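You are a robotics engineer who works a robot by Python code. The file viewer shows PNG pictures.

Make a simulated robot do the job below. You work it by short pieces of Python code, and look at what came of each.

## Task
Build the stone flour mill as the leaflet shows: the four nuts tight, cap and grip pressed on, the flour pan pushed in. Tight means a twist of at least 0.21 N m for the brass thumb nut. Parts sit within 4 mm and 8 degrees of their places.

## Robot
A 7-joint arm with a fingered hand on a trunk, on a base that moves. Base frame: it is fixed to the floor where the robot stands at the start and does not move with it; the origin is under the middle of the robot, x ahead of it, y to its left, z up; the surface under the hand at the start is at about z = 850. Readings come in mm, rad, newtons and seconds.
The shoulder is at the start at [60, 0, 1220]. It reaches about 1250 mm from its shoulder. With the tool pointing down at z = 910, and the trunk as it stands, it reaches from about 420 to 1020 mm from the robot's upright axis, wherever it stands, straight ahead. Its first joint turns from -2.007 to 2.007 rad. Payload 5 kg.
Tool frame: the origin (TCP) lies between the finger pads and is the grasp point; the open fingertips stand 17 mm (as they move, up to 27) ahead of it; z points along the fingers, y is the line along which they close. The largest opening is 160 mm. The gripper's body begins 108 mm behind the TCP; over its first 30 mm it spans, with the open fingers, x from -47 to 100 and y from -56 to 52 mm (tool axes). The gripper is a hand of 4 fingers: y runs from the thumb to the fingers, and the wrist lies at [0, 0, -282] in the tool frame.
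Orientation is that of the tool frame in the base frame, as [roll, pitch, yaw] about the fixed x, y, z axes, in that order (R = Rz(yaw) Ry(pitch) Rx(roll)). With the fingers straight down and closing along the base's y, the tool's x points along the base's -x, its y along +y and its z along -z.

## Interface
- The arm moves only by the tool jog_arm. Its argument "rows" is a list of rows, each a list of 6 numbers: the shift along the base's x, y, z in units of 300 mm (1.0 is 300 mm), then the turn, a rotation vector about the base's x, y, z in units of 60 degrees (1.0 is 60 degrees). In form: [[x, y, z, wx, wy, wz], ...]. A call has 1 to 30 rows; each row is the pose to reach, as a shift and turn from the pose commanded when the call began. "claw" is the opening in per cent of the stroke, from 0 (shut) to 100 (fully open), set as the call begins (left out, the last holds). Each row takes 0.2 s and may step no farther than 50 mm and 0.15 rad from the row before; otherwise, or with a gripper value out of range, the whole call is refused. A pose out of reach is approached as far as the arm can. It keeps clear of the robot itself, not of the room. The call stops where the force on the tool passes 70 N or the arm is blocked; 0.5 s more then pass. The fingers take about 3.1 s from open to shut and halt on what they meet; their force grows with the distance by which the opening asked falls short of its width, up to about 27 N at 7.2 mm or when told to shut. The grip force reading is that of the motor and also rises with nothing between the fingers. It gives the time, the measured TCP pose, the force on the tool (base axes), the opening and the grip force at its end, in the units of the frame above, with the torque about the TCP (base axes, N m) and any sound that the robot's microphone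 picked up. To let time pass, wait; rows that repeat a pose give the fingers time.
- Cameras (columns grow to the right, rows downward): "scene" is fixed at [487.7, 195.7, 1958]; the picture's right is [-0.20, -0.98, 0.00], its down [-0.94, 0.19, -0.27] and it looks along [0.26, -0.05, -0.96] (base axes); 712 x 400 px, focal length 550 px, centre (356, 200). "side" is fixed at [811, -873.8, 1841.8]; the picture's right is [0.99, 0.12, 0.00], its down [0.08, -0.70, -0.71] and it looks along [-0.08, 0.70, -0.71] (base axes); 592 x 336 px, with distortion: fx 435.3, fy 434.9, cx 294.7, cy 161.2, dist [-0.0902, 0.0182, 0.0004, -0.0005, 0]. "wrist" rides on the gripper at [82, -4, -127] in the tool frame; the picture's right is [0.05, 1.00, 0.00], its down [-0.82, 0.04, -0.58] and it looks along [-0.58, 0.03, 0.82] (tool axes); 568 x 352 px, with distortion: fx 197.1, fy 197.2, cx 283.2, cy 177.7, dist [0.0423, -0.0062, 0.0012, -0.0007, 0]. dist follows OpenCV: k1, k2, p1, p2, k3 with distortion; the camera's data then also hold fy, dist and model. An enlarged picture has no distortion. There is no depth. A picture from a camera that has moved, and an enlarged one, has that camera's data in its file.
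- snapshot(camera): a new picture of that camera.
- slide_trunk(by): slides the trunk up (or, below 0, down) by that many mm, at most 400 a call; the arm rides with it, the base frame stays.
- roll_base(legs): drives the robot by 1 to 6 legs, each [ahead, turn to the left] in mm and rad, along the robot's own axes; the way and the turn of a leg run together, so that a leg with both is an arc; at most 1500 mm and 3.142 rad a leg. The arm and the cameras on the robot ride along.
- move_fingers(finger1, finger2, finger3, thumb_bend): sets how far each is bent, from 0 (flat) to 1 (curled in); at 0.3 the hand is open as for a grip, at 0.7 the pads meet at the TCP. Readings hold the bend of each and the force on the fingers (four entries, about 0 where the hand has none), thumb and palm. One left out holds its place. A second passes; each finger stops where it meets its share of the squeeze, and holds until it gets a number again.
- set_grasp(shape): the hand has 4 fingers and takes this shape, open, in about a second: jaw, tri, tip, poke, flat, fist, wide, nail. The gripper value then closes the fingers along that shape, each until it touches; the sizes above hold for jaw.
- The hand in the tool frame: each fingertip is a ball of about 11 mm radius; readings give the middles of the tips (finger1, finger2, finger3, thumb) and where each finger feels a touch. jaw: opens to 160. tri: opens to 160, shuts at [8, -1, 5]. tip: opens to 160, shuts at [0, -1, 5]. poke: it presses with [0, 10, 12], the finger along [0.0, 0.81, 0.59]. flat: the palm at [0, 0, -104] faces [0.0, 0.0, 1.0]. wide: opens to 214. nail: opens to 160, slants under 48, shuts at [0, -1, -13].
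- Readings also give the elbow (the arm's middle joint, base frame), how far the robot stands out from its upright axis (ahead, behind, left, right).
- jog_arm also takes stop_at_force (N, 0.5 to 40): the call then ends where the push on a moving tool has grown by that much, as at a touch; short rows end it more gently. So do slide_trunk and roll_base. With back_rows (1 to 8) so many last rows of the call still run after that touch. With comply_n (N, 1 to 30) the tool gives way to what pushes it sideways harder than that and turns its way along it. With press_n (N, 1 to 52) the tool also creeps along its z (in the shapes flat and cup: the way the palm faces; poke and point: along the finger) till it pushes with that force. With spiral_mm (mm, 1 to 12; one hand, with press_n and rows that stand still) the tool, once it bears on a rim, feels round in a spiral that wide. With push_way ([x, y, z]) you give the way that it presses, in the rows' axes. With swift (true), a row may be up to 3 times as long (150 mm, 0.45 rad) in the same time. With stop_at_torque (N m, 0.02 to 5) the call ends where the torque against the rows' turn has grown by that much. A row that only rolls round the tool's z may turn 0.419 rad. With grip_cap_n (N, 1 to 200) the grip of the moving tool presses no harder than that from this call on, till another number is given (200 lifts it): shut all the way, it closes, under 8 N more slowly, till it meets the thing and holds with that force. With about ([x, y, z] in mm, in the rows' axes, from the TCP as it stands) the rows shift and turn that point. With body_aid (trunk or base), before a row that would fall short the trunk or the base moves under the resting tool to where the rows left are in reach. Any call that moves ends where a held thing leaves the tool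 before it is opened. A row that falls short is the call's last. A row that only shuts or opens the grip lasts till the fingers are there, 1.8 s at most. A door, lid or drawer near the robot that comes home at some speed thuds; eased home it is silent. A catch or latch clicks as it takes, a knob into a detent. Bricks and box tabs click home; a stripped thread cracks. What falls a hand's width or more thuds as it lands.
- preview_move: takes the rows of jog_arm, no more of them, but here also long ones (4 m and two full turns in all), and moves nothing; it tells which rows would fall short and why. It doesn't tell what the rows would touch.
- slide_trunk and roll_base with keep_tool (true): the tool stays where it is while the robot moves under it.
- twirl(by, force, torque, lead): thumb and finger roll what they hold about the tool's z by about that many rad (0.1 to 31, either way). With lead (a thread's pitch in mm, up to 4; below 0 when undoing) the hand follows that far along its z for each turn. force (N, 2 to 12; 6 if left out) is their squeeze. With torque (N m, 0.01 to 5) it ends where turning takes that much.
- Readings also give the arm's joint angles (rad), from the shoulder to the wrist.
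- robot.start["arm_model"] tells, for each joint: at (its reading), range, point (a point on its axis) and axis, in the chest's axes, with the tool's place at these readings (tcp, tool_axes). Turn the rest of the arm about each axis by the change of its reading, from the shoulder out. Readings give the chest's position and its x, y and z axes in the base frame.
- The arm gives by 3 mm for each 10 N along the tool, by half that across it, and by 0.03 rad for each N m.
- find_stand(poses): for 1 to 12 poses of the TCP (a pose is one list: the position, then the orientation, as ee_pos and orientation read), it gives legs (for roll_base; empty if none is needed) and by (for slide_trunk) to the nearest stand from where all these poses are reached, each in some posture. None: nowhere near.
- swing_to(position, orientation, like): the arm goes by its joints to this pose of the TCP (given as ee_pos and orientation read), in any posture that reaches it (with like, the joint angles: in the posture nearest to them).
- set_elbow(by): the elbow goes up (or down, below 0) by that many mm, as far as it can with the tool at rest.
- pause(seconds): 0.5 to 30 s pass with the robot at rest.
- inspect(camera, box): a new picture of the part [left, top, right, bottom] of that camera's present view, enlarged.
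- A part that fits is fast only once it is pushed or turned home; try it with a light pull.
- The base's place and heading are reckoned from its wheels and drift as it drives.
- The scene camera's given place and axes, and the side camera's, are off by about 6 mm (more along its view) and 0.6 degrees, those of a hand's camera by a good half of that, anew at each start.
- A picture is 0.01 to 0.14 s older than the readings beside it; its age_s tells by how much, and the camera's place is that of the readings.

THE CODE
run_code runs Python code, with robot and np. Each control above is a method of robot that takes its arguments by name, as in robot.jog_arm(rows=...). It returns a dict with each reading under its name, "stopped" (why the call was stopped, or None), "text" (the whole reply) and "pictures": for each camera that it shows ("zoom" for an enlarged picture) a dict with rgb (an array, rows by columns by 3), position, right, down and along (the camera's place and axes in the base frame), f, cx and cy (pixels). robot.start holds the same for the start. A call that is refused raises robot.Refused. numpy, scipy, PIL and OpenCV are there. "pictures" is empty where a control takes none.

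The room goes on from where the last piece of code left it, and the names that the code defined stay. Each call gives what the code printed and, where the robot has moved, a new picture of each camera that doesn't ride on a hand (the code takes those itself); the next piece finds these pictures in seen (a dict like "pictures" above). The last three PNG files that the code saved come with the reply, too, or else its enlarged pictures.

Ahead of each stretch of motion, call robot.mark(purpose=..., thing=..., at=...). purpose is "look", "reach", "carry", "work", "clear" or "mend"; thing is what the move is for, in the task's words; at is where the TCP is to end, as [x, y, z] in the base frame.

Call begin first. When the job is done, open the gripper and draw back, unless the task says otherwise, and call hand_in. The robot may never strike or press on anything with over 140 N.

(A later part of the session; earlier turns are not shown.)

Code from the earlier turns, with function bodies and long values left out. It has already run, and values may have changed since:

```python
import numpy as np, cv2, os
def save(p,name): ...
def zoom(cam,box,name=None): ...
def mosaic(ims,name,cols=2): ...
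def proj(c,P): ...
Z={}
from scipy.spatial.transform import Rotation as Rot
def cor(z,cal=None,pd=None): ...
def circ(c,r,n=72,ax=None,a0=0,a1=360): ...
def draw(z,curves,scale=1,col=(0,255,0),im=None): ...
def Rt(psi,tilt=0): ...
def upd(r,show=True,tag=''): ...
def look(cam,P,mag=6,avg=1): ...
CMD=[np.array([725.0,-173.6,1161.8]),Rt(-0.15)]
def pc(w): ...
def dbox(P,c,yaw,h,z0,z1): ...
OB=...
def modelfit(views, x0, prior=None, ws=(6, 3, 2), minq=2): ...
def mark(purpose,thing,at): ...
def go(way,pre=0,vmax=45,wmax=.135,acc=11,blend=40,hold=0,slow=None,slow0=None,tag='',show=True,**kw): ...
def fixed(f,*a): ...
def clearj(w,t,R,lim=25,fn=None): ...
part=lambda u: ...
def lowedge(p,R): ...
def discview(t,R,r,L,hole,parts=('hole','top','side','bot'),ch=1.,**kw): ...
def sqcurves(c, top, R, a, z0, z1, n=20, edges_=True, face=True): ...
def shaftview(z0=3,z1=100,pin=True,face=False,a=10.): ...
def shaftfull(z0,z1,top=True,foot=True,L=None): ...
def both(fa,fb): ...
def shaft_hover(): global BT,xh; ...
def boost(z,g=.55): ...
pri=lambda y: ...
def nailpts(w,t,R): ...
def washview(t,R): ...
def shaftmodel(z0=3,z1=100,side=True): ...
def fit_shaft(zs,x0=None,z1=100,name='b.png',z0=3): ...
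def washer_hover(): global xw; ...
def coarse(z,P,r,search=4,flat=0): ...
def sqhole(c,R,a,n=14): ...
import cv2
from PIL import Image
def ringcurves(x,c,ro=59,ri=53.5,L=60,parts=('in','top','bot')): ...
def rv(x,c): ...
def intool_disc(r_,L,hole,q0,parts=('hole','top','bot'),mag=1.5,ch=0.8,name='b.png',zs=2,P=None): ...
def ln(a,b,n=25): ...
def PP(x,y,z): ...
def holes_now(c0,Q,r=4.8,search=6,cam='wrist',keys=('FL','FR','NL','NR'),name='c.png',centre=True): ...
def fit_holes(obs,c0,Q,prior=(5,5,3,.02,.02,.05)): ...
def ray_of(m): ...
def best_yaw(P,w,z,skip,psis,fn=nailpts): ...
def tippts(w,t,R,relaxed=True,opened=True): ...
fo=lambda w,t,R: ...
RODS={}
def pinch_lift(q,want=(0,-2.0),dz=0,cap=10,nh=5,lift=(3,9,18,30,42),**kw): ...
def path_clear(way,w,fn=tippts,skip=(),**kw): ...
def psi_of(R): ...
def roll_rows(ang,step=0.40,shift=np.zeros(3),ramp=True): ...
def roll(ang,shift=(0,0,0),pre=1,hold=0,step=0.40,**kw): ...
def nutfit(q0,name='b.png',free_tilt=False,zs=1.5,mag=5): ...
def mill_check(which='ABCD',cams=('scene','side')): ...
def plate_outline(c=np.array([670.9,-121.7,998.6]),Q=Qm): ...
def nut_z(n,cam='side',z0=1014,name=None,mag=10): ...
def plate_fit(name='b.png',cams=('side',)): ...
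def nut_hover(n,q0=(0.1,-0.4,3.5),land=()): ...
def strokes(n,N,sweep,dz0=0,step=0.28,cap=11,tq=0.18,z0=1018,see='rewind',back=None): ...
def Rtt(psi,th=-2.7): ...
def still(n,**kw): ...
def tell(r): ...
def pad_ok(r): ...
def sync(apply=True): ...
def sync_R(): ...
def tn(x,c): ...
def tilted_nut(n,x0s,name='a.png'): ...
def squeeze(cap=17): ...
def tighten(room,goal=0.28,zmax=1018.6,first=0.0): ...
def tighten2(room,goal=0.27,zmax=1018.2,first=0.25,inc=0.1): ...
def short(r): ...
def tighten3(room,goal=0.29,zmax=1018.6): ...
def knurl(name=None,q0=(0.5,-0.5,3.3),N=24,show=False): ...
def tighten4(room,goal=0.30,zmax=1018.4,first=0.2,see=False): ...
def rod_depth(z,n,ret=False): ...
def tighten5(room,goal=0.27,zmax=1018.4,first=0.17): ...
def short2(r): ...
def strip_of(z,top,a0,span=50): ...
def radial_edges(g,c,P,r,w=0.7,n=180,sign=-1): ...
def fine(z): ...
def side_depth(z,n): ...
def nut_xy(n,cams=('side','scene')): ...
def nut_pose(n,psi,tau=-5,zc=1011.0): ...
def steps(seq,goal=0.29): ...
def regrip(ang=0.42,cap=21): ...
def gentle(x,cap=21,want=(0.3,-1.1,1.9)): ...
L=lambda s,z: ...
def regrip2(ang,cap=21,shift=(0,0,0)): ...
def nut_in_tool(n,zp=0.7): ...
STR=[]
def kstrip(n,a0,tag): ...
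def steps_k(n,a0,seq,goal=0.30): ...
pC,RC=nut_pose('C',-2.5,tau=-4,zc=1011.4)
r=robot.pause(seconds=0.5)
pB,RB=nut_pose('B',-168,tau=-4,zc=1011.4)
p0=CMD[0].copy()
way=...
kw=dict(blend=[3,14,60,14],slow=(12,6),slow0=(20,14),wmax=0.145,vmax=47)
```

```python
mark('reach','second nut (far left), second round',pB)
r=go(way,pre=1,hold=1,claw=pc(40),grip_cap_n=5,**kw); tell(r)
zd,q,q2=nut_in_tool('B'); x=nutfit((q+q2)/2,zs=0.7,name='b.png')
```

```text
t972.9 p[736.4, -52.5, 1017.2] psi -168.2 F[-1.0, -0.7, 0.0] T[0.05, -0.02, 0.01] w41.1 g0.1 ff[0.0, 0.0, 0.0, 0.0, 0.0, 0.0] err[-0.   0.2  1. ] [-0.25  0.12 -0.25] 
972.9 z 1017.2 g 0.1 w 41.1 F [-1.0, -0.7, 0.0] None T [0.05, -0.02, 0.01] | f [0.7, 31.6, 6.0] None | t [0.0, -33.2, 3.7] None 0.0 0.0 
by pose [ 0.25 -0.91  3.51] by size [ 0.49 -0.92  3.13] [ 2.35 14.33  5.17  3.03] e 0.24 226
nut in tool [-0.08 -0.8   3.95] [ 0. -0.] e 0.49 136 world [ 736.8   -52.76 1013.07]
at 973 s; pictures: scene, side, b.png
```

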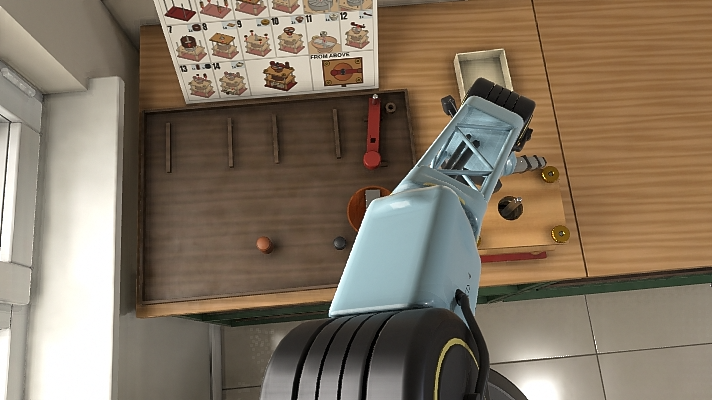

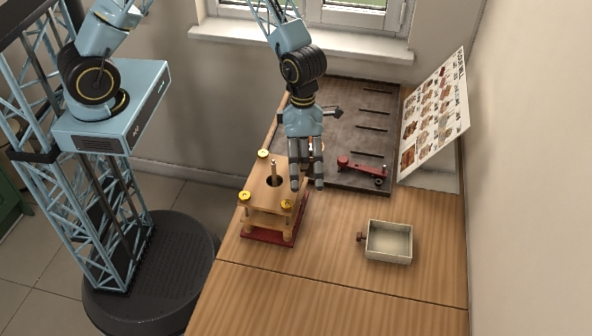

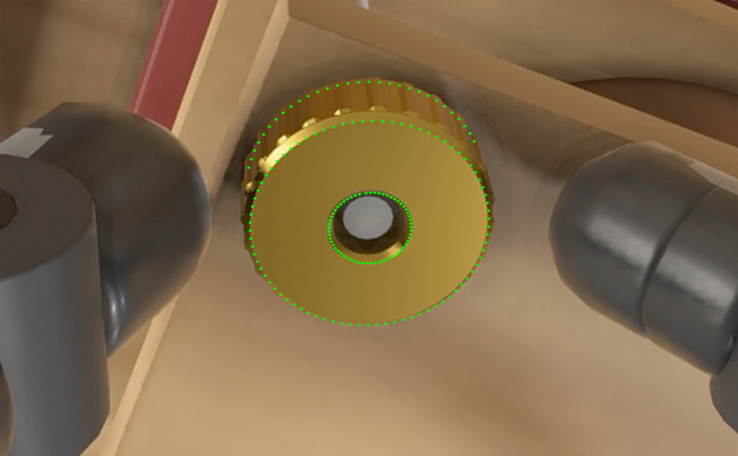

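```python
mark('work','second nut (second round)',pB)
STR.clear()
r=gentle([0.25,-0.9,3.55],20,want=(0.1,-1.0,2.35))
kstrip('B',2,'start')
if r['grip_force']>16 and abs(r['mean force'][2])<3.5:
    Ts=steps_k('B',2,[0.17,0.09,0.08,0.07],goal=0.28)
```

```text
976.3 z 1014.7 g 19.6 w 23.3 F [-0.6, -0.1, 0.4] [-0.26, -0.25, 0.18] T [0.01, 0.01, -0.02] | f [0.2, 20.0, 5.7] [-0.1, 11.3, 6.3] | t [-0.3, -25.8, 3.4] [-0.9, -17.6, 4.8] 17.9 17.8 
 t977.4 p[737.9, -53.4, 1014.6] psi -177.9 F[0.3, -0.6, 0.5] T[0.03, 0.04, 0.21] w23.6 g19.9 ff[0.1, 19.1, 0.0, 0.0, 19.0, 0.1] touch: [-, [-1.1, 12.5, 5.6], -, [1.5, -17.1, 4.1]]
   turned -0.17 q [-0.731, 0.733, -1.018, 2.049, 0.778, 0.808, 0.792]
     z 1014.6 Fz 0.5 Tz 0.21 tips [ 0.2 20.   5.7] [ -0.3 -25.8   3.4]
 t978.0 p[736.4, -52.3, 1016.6] psi 177.2 F[-0.3, -0.7, 1.1] T[0.0, 0.0, 0.23] w23.6 g19.9 ff[0.0, 19.9, 0.0, 0.1, 18.9, 0.1] touch: [-, [-1.4, 12.2, 5.4], -, [1.1, -16.7, 3.9]]
   turned -0.09 q [-0.74, 0.747, -1.035, 2.044, 0.791, 0.827, 0.869]
     z 1016.6 Fz 1.1 Tz 0.23 tips [ 0.2 20.   5.7] [ -0.3 -25.8   3.4]
 t978.9 p[736.2, -52.1, 1016.6] psi 172.3 F[-0.9, -1.6, -0.3] T[0.0, 0.0, 0.22] w23.6 g20.4 ff[0.1, 21.0, 0.0, 0.0, 18.5, 0.0] touch: [-, [-1.0, 12.8, 5.7], -, [-0.4, -15.5, 3.6]]
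   turned -0.08 q [-0.749, 0.761, -1.051, 2.04, 0.803, 0.843, 0.942]
     z 1016.6 Fz -0.3 Tz 0.22 tips [ 0.2 20.   5.7] [ -0.3 -25.8   3.4]
 t979.6 p[736.1, -52.1, 1016.6] psi 168.5 F[-0.7, -2.2, 0.3] T[-0.01, -0.04, 0.27] w23.6 g19.1 ff[0.0, 20.8, 0.1, 0.0, 19.6, 0.0] touch: [-, [-1.0, 13.1, 6.7], -, [0.9, -16.5, 3.6]]
   turned -0.07 q [-0.754, 0.773, -1.063, 2.037, 0.812, 0.86, 1.005]
     z 1016.6 Fz 0.3 Tz 0.27 tips [ 0.2 20.   5.7] [ -0.3 -25.8   3.4]
[0.21, 0.23, 0.22, 0.27]
at 980 s; pictures: scene, side, a.png
```

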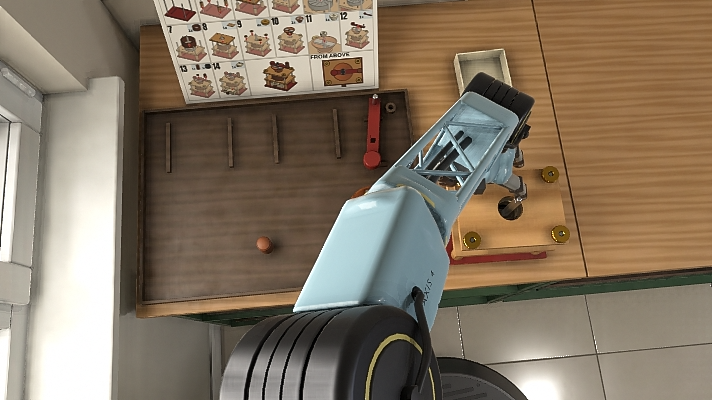

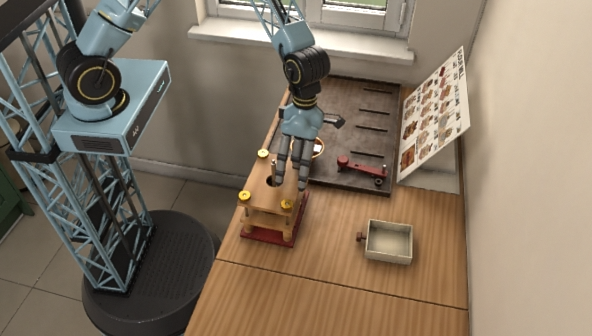

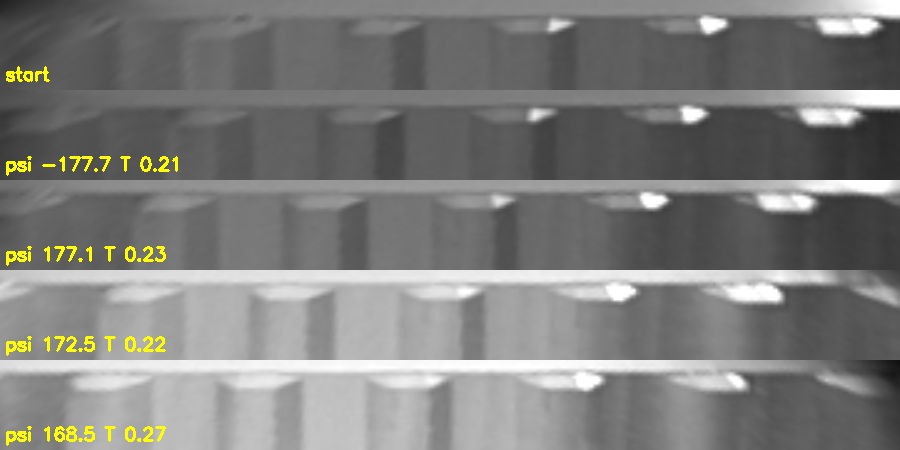

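```python
r=regrip2(0.42,cap=21)
STR.clear(); kstrip('B',2,'start')
if r['grip_force']>16 and abs(r['mean force'][2])<3.5:
    Ts=steps_k('B',2,[0.2,0.08,0.07,0.07],goal=0.33)
```

```text
t982.0 p[735.6, -53.2, 1015.3] psi -167.8 F[0.0, -0.3, -0.6] T[0.01, 0.02, 0.03] w33.7 g0.1 ff[0.0, 0.1, 0.0, 0.0, 0.0, 0.1] 
   turned 0.42 q [-0.71, 0.703, -0.979, 2.059, 0.745, 0.77, 0.644]
984.9 z 1014.9 g 21.6 w 24.6 F [-1.4, 1.4, 0.7] [-1.29, 1.04, 0.43] T [0.01, 0.02, 0.02] | f [-0.1, 21.3, 5.9] [0.4, 14.2, 4.9] | t [0.3, -26.8, 4.8] [0.8, -15.4, 3.7] 18.3 19.4 
 t986.2 p[736.0, -53.5, 1015.5] psi -179.0 F[-0.3, 1.5, 0.6] T[0.02, 0.04, 0.1] w23.9 g20.7 ff[0.1, 17.5, 0.0, 0.0, 19.9, 0.1] touch: [-, [0.9, 12.2, 5.5], -, [-0.5, -15.5, 5.1]]
   turned -0.20 q [-0.73, 0.733, -1.018, 2.049, 0.777, 0.81, 0.813]
     z 1015.5 Fz 0.6 Tz 0.1 tips [-0.2 19.5  6. ] [  0.3 -26.8   4.8]
 t987.0 p[735.7, -53.2, 1015.7] psi 176.1 F[1.4, -1.0, 0.1] T[0.01, -0.01, 0.12] w23.7 g21.0 ff[0.1, 19.0, 0.1, 0.0, 18.6, 0.1] touch: [-, [-0.1, 12.9, 4.8], -, [0.5, -16.1, 4.6]]
   turned -0.08 q [-0.738, 0.745, -1.033, 2.046, 0.791, 0.826, 0.887]
     z 1015.7 Fz 0.1 Tz 0.12 tips [-0.2 19.5  6. ] [  0.3 -24.9   4.4]
 t987.6 p[735.9, -53.2, 1015.7] psi 172.5 F[0.7, -1.0, 0.2] T[0.01, 0.03, 0.2] w23.7 g20.9 ff[0.0, 19.8, 0.0, 0.0, 19.1, 0.0] touch: [-, [0.4, 12.7, 5.2], -, [1.3, -16.2, 5.2]]
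   turned -0.07 q [-0.744, 0.756, -1.044, 2.042, 0.801, 0.84, 0.942]
     z 1015.7 Fz 0.2 Tz 0.2 tips [-0.2 21.2  5.8] [  0.3 -24.9   4.4]
 t988.4 p[735.7, -53.3, 1015.8] psi 168.4 F[0.5, 1.9, 0.6] T[0.03, 0.01, 0.29] w23.6 g20.9 ff[0.0, 19.8, 0.0, 0.1, 21.6, 0.1] touch: [-, [-0.5, 12.8, 6.4], -, [1.9, -15.9, 5.3]]
   turned -0.07 q [-0.749, 0.768, -1.058, 2.037, 0.812, 0.857, 1.005]
     z 1015.8 Fz 0.6 Tz 0.29 tips [-0.2 21.2  5.8] [ -0.1 -25.8   4.9]
[0.1, 0.12, 0.2, 0.29]
at 988 s; pictures: scene, side, a.png
```

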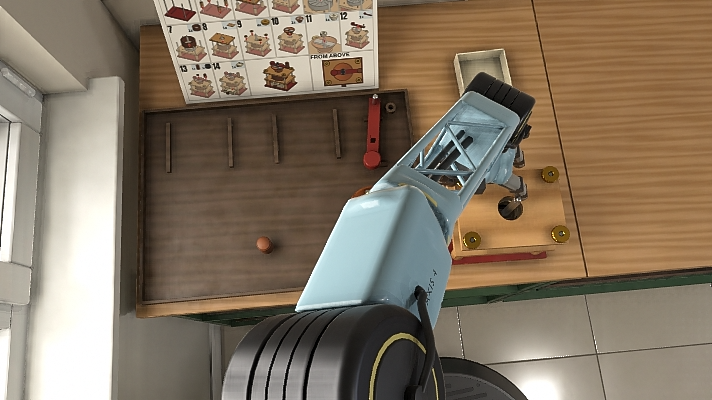

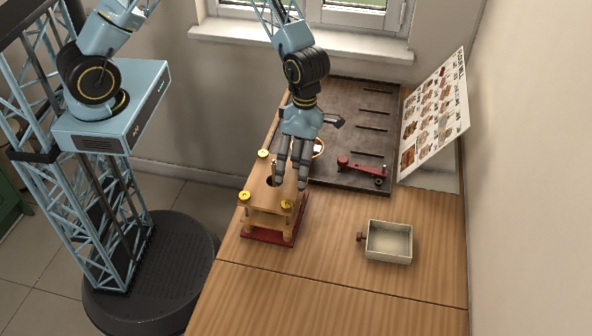

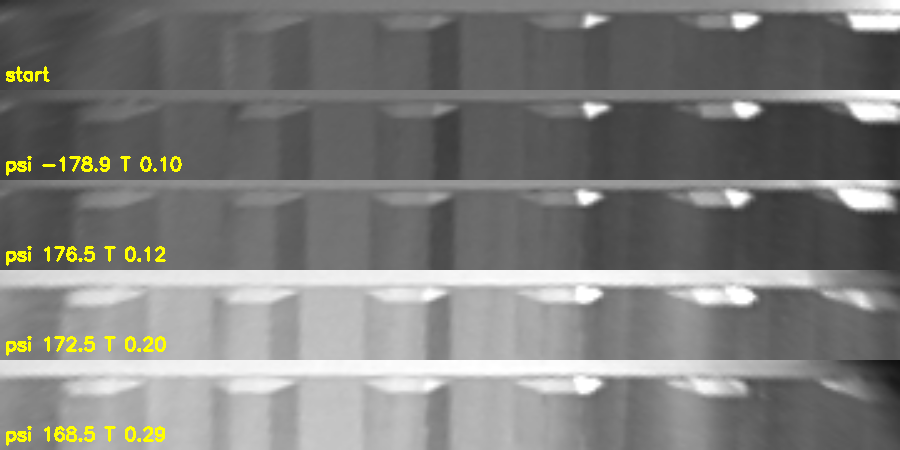

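```python
def hist(n,a0,t0,t1,half=45):
    ims=[]; seen_=set()
    for k,z in Z.items():
        if z['cam']!='wrist' or 'T' not in z or z['f']<800 or not isinstance(z.get('pose'),str): continue
        try: tt=float(z['pose'][1:])
        except: continue
        t,R=z['T']
        if not(t0<=tt<=t1) or np.linalg.norm(t[:2]-RODS[n][:2])>5 or tt in seen_: continue
        seen_.add(tt); z['n']=n
        try:
            xx,e,kk,im=rod_depth(z,n); o=fine(z); ux=R[:2,0]
        except Exception as ex: print(tt,ex); continue
        dd=[2.1+((o['rod'][1:]-o[m][1:])@ux)/(82/131) for m in('hole','rim')]
        print(n,tt,'psi %.1f'%psi_of(R),'depth %.3f %.3f %.3f'%(xx[3],*dd))
        S=strip_of(z,xx[:3],np.radians(a0),half); S=np.clip(S/np.percentile(S,99)*255,0,255).astype(np.uint8)
        im=cv2.cvtColor(cv2.resize(S,(half*20,70)),cv2.COLOR_GRAY2RGB); cv2.putText(im,'%s %.1f'%(n,tt),(5,62),0,0.6,(255,255,0),2); ims.append(im)
    return ims
ims=hist('B',10,528,990); Image.fromarray(np.vstack(ims)).save('a.png')
ims=hist('D',180,869,960)+hist('C',170,918,966); Image.fromarray(np.vstack(ims)).save('b.png')
```

```text
B 529.5 psi -155.5 depth 2.400 2.100 2.100
code278:16: RuntimeWarning: invalid value encountered in divide
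  S=strip_of(z,xx[:3],np.radians(a0),half); S=np.clip(S/np.percentile(S,99)*255,0,255).astype(np.uint8)
code278:16: RuntimeWarning: invalid value encountered in cast
  S=strip_of(z,xx[:3],np.radians(a0),half); S=np.clip(S/np.percentile(S,99)*255,0,255).astype(np.uint8)
B 531.9 psi -155.5 depth 1.939 1.968 1.992
B 538.6 psi -155.6 depth 1.888 1.921 1.942
B 541.3 psi -155.7 depth 1.992 2.072 2.058
B 542.9 psi -155.1 depth 1.998 2.024 2.032
B 545.1 psi -155.1 depth 1.916 1.947 1.970
B 547.6 psi -143.2 depth 2.037 2.010 2.086
B 549.5 psi -143.3 depth 1.973 1.955 2.028
B 554.2 psi -162.3 depth 2.152 1.976 1.794
B 834.4 psi -163.5 depth 2.306 2.370 2.273
B 972.9 psi -168.3 depth 2.351 2.234 2.257
B 976.3 psi -168.3 depth 2.231 2.123 2.153
B 977.4 psi -178.0 depth 2.150 2.440 2.418
B 978.0 psi 177.2 depth 2.124 2.330 2.360
B 978.9 psi 172.4 depth 2.101 2.267 2.373
B 979.6 psi 168.4 depth 2.055 1.979 2.413
B 984.9 psi -168.0 depth 2.081 2.075 2.130
B 986.2 psi -178.9 depth 2.092 2.411 2.371
B 987.0 psi 176.1 depth 2.070 2.346 2.317
B 987.6 psi 172.5 depth 2.107 2.192 2.451
B 988.4 psi 168.3 depth 2.111 2.211 2.468
D 870.0 psi 16.3 depth 2.302 2.111 2.445
D 879.2 psi 13.3 depth 2.182 2.176 2.212
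D 889.6 psi 14.5 depth 2.318 2.463 2.367
D 893.1 psi 14.3 depth 2.123 2.031 2.248
D 893.6 psi 14.3 depth 2.110 2.252 2.117
D 898.0 psi 14.9 depth 2.278 2.400 2.335
D 908.6 psi 5.5 depth 2.335 2.140 2.337
D 948.3 psi 6.2 depth 2.358 2.413 2.225
D 951.5 psi 6.2 depth 2.176 2.305 2.156
D 952.8 psi -2.4 depth 2.150 2.053 2.074
D 953.5 psi -7.3 depth 2.067 2.054 2.075
D 954.2 psi -11.9 depth 2.079 2.050 2.099
C 918.9 psi -6.6 depth 2.276 2.220 1.911
C 928.7 psi -5.2 depth 2.265 2.196 1.867
C 943.6 psi -25.8 depth 2.203 2.109 1.829
C 957.9 psi -2.9 depth 2.275 2.225 1.598
C 961.9 psi -2.9 depth 2.200 2.108 1.899
C 963.0 psi -13.1 depth 2.213 2.160 1.875
C 963.8 psi -18.3 depth 2.163 2.117 1.922
C 964.4 psi -22.5 depth 2.185 2.125 1.911
C 964.9 psi -26.3 depth 2.191 2.073 1.898
C 965.4 psi -28.6 depth 2.172 2.050 1.896
at 988 s; pictures: a.png, b.png
```

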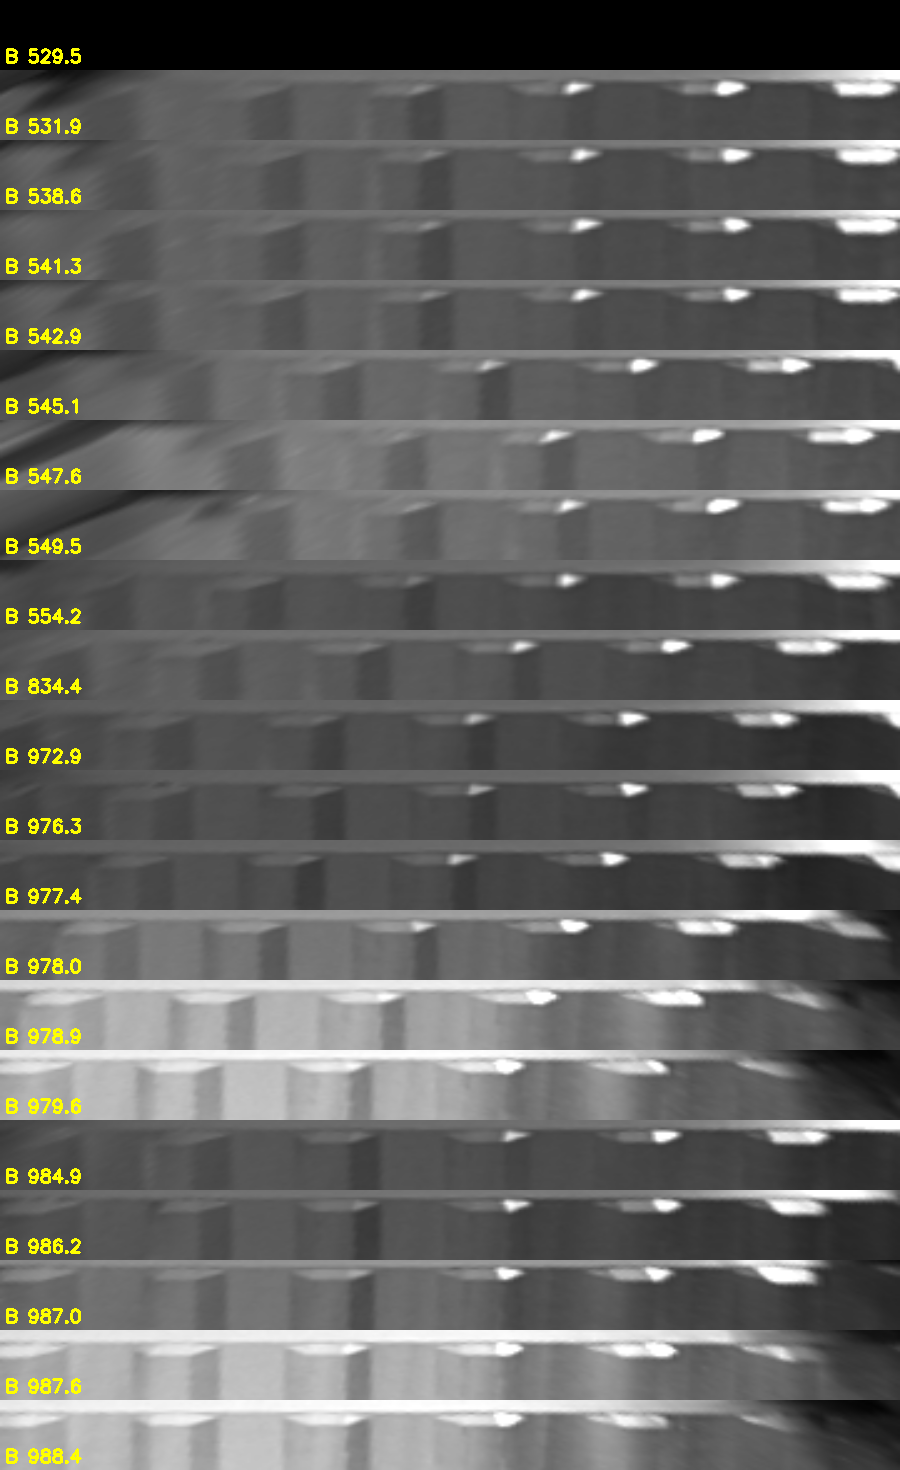

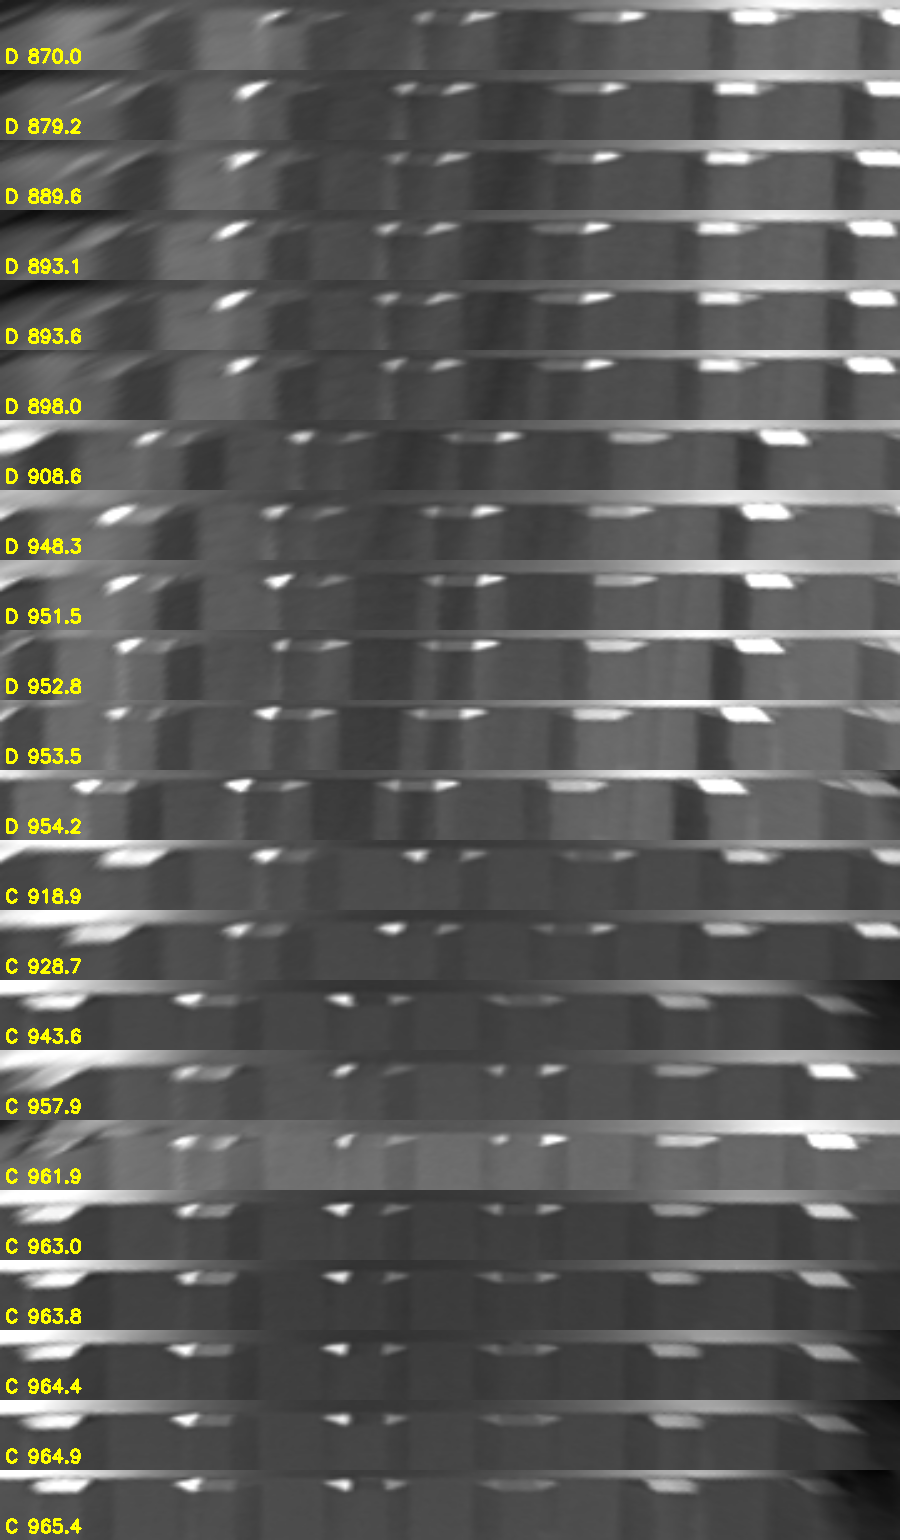

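```python
z1=zoom('scene',[300,20,380,65]); z2=zoom('scene',[180,62,260,107]); z3=zoom('scene',[250,50,380,100])
mosaic([z1['rgb'],z2['rgb'],z3['rgb'],zoom('scene',[260,20,340,65])['rgb']],'a.png',cols=2)
P=np.array([737,112,895.]); c_=[]
for k,z in Z.items():
    try:
        c=cor(z); 
        if (P-c['position'])@c['along']<20: continue
        u,v=proj(c,P); H,W=z['rgb'].shape[:2]; s=z['f']/np.linalg.norm(P-c['position'])
        if 0.15*W<u<0.85*W and 0.15*H<v<0.85*H and s>1.2: c_.append((k,z.get('pose'),round(s,1)))
    except Exception as e: pass
print(c_)
```

```text
[('sc_hop', None, np.float64(3.0)), ('sd_hop', None, np.float64(1.9)), ('scene13', None, np.float64(3.0)), ('wrist33', 't2.1', np.float64(2.4)), ('wrist51', 't6.4', np.float64(4.5)), ('wrist64', 't7.8', np.float64(5.4)), ('side65', None, np.float64(1.9)), ('scene75', None, np.float64(3.0)), ('side80', None, np.float64(1.9)), ('side81', None, np.float64(1.9)), ('side84', None, np.float64(1.9)), ('side91', None, np.float64(1.9)), ('scene93', None, np.float64(3.0)), ('side95', None, np.float64(1.9)), ('wrist97', 't11.8', np.float64(4.7)), ('wrist99', 't11.8', np.float64(4.7)), ('wrist100', 't11.8', np.float64(4.7)), ('side109', None, np.float64(1.9)), ('wrist113', 't18.9', np.float64(2.2)), ('side114', None, np.float64(1.9)), ('wrist115', 't18.9', np.float64(3.0)), ('wrist117', 't23.5', np.float64(2.4)), ('wrist122', 't23.5', np.float64(2.4)), ('side134', None, np.float64(1.9)), ('wrist145', 't38.5', np.float64(2.6)), ('side176', None, np.float64(1.9)), ('side223', None, np.float64(1.9)), ('scene228', None, np.float64(3.0)), ('scene235', None, np.float64(1.5)), ('side238', None, np.float64(1.9)), ('side241', None, np.float64(1.9)), ('scene245', None, np.float64(3.0)), ('side254', None, np.float64(1.6)),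 ('wrist256', 't108.4', np.float64(1.4)), ('scene261', None, np.float64(1.5)), ('side291', None, np.float64(1.9)), ('side293', None, np.float64(1.9)), ('side299', None, np.float64(1.6)), ('side305', None, np.float64(1.9)), ('scene306', None, np.float64(3.0)), ('wrist311', 't122.7', np.float64(3.5)), ('scene319', None, np.float64(1.5)), ('side334', None, np.float64(1.9)), ('side350', None, np.float64(1.9)), ('wrist400', 't184.2', np.float64(3.0)), ('side440', None, np.float64(1.9)), ('side470', None, np.float64(1.6)), ('side480', None, np.float64(1.6)), ('side528', None, np.float64(1.9)), ('side539', None, np.float64(1.9)), ('side562', None, np.float64(2.5)), ('wrist578', 't358.2', np.float64(2.5)), ('side591', None, np.float64(2.5)), ('side600', None, np.float64(2.5)), ('side624', None, np.float64(2.8)), ('side629', None, np.float64(3.2)), ('side631', None, np.float64(3.2)), ('side632', None, np.float64(3.2)), ('side633', None, np.float64(3.2)), ('side634', None, np.float64(3.1)), ('side635', None, np.float64(3.1)), ('side636', None, np.float64(3.2)), ('side638', None, np.float64(3.2)), ('side639', None, np.float64(3.1)), ('side642', None, np.float64(3.1)), ('side644', None, np.float64(3.1)), ('side654', None, np.float64(3.1)), ('side673', None, np.float64(3.1)), ('side718', None, np.float64(3.1)), ('side755', None, np.float64(3.1)), ('side756', None, np.float64(3.1)), ('side765', None, np.float64(3.1)), ('side772', None, np.float64(2.5)), ('side799', None, np.float64(3.1)), ('side802', None, np.float64(3.1))]
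at 988 s; pictures: a.png
```

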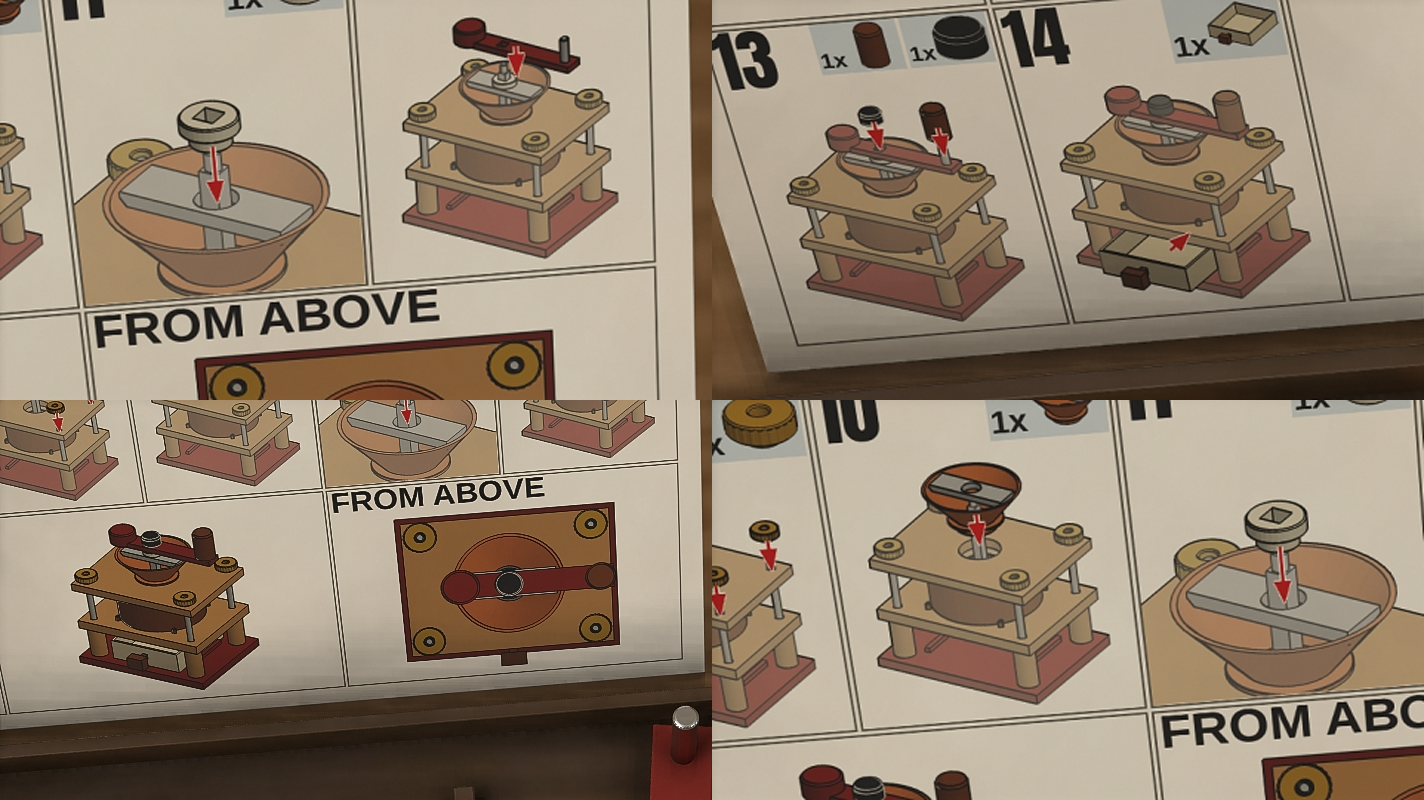

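```python
ims=[]
for k in ('sc_hop','sd_hop','wrist51','wrist64','wrist97','wrist311','wrist400','side591','wrist145'):
    im=boost(Z[k],0.65)['rgb']; im=cv2.resize(im,(568,int(568*im.shape[0]/im.shape[1]))); o=np.zeros((352,568,3),np.uint8); o[:im.shape[0]]=im[:352]; cv2.putText(o,k,(5,20),0,0.6,(255,255,0),2); ims.append(o)
mosaic(ims,'a.png',cols=3)
```

```text
at 988 s; pictures: a.png
```

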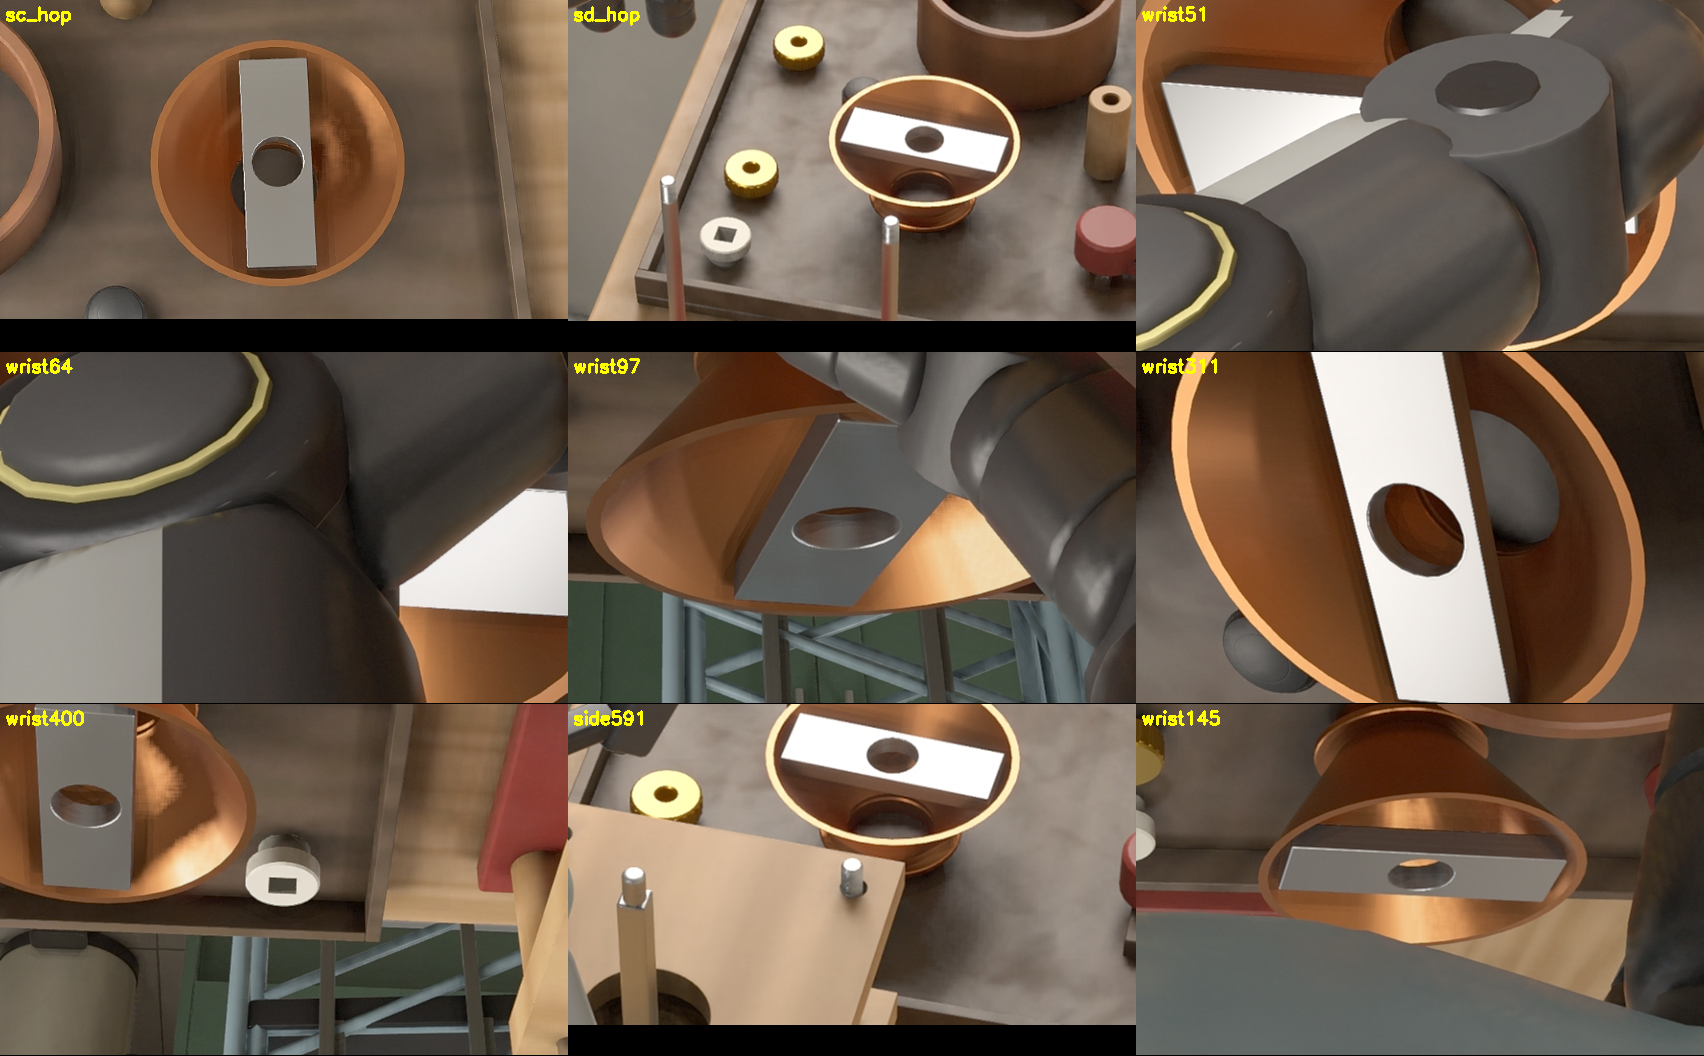

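```python
H0=np.array([736.9,112.0,911.3]); RH=Rt(-185)
p0=CMD[0].copy()
way=[(p0+[0,0,1],Rtt(-184,-4)),(p0+[0,0,48],Rtt(-183,-4)),(np.r_[p0[:2]+[0,50],1072],Rtt(-184,-2)),(np.r_[H0[:2],1030],RH)]
kw=dict(blend=[3,22,60],slow0=(30,14))
path_clear(way,60,fn=tippts,skip=('rodB',),**kw)
mark('reach','hopper',[*H0[:2],903])
r=go(way,pre=1,claw=pc(60),grip_cap_n=20,**kw)
r=robot.set_grasp(shape='jaw'); upd(r,False); tell(r)
zh=look('wrist',H0-[0,0,10],2.2,avg=2); save(boost(zh,0.7),'a.png')
REFB=look('side',np.r_[RODS['B'][:2],1010],10,avg=3)
```

```text
10 {'mill': (1.5, 1, [737.0, -53.0, 1015.0]), 'shaft': (4.8, 13, [737.0, -53.0, 1015.0]), 'nutB': (13.2, 0, [737.0, -53.0, 1015.0]), 'nutC': (22.2, 3, [737.0, -53.0, 1016.0])}
 t992.3 p[735.7, 112.0, 1030.4] psi 174.4 F[0.8, 0.4, -0.7] T[0.05, -0.05, 0.03] w59.9 g0.1 ff[0.1, 0.0, 0.1, 0.0, 0.0, 0.1] err[-1.2  0.   0.4] [-0.21  0.59 -0.61] 
993.2 z 1030.3 g 0.1 w 159.7 F [1.3, 0.4, 1.3] None T [0.0, 0.01, -0.02] | f [-0.3, 85.9, 8.1] None | t [0.4, -90.0, 4.4] None 0.0 0.1
at 993 s; pictures: scene, side, a.png
```

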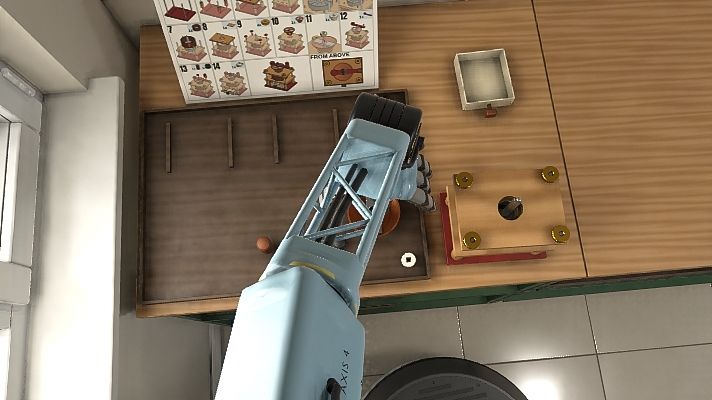

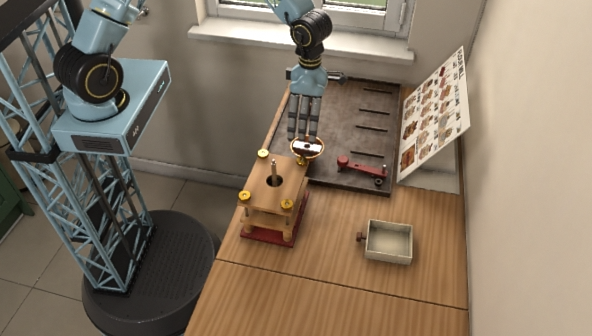

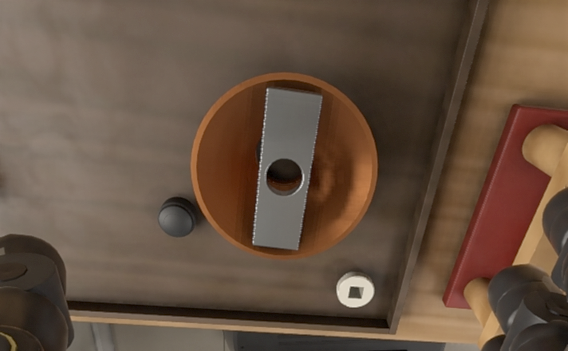

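```python
def hop_curves(c0,R,rr=49.0,hw=13.0,hl=40,rh=10.4,dz=0.0,inner=None):
    ax=R[:,2]; o=[circ(c0,rr,n=140,ax=ax),circ(c0+ax*dz,rh,n=40,ax=ax)]
    if inner: o.append(circ(c0,inner,n=120,ax=ax))
    for s in(-1,1): o.append(np.array([c0+R@[u,s*hw,dz] for u in np.linspace(-hl+3,hl-3,40)]))
    return o
Rz=lambda d: Rot.from_euler('z',d,degrees=True).as_matrix()
zw=boost(look('wrist',H0,2.8,avg=3),0.7); zs=boost(look('side',H0-[0,0,12],8,avg=3),0.8)
f=lambda x,c: hop_curves(x[:3],Rz(x[3]),x[4],x[5],40,x[6],x[7])
x,e,k=modelfit([(zw,f),(zs,f)],[*H0,-5,49,13,10.4,0],lambda y:np.r_[(y[2]-911.3)/1.0,y[7]/0.5],ws=(8,5,3,2)); print(np.round(x,2),e,k); HOP=x
xs,e,k=modelfit([(zs,lambda y,c:f(np.r_[y[:2],x[2],y[2],x[4:]],c))],[*x[:2],x[3]],None,ws=(5,3,2)); print('side',np.round(xs,2),e,k)
xw,e,k=modelfit([(zw,lambda y,c:f(np.r_[y[:2],x[2],y[2],x[4:]],c))],[*x[:2],x[3]],None,ws=(5,3,2)); print('wrist',np.round(xw,2),e,k)
mosaic([draw(zw,f(x,None)),draw(zs,f(x,None))],'a.png')
pf=plate_fit(cams=('scene','side')); print(pf)
```

```text
[737.22 111.83 910.54  -9.74  49.07  14.26  10.47  -0.04] 0.44449356459065564 481
side [736.82 111.93  -9.66] 0.2634175224917028 228
wrist [737.45 111.79  -9.75] 0.24539239252429057 253
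plate [ 671.81 -122.1   998.29] [ 0.24  0.17 -0.3 ] e 0.32 379 z at rods [998.78, 998.39, 997.81, 998.2]
[ 671.81 -122.1   998.29    0.      0.     -0.01]
at 993 s; pictures: a.png, b.png
```

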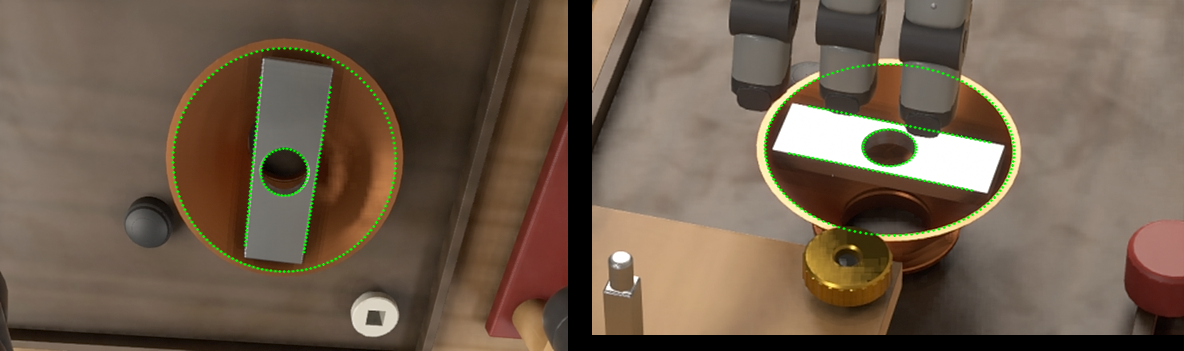

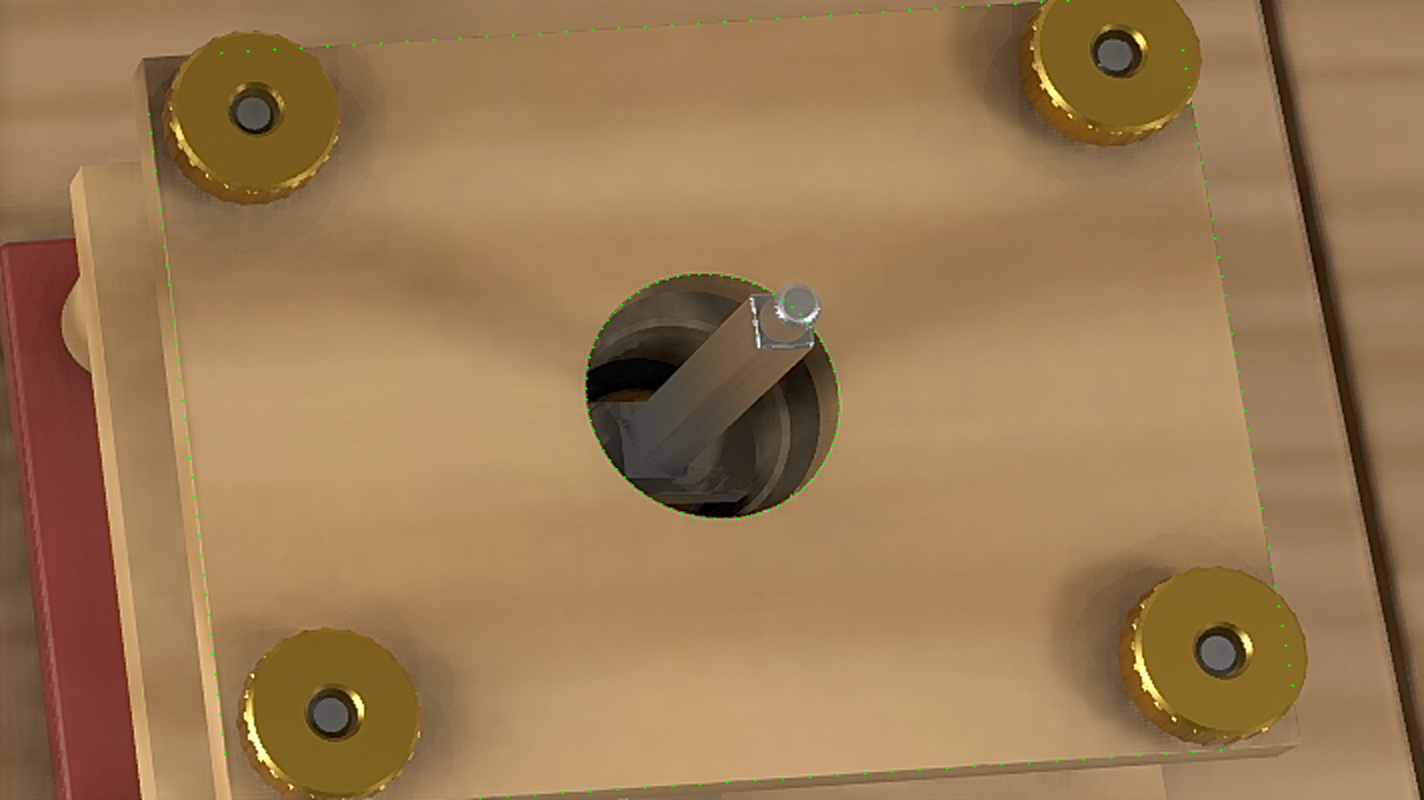

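```python
c_old=np.array([738.6,111.7,910.5])
def low(cc,x,c):
    v=c['position'][:2]-cc[:2]; a=np.degrees(np.arctan2(v[1],v[0]))
    return [circ(np.r_[cc[:2],x[0]],x[1],n=60,a0=a-85,a1=a+85),circ(np.r_[cc[:2],858.3],x[2],n=40,a0=a-40,a1=a+40),circ(cc,x[3],n=120)]
za=boost(Z['sd_hop'],0.6); zb=boost(Z['wrist145'],0.6)
x0=[869,29,22,52]
ims=[]
for z in (za,zb):
    im=draw(z,low(c_old,x0,cor(z)),scale=2); ims.append(im[:672,:1136])
Image.fromarray(np.vstack(ims)).save('a.png')
OB.pop('hopper',None)
OB['mill']=fixed(dbox,[671.5,-121.8],-7.63,(74,99),850,998.6) if False else OB['mill']
for z in (905,900): print(z,clearj(128,np.array([737.1,111.8,z]),Rt(-189.7),lim=40))
```

```text
905 {'rimR': (21.0, 2), 'cap': (34.8, 0)}
900 {'rimR': (17.1, 2), 'cap': (32.4, 0)}
at 993 s; pictures: a.png
```

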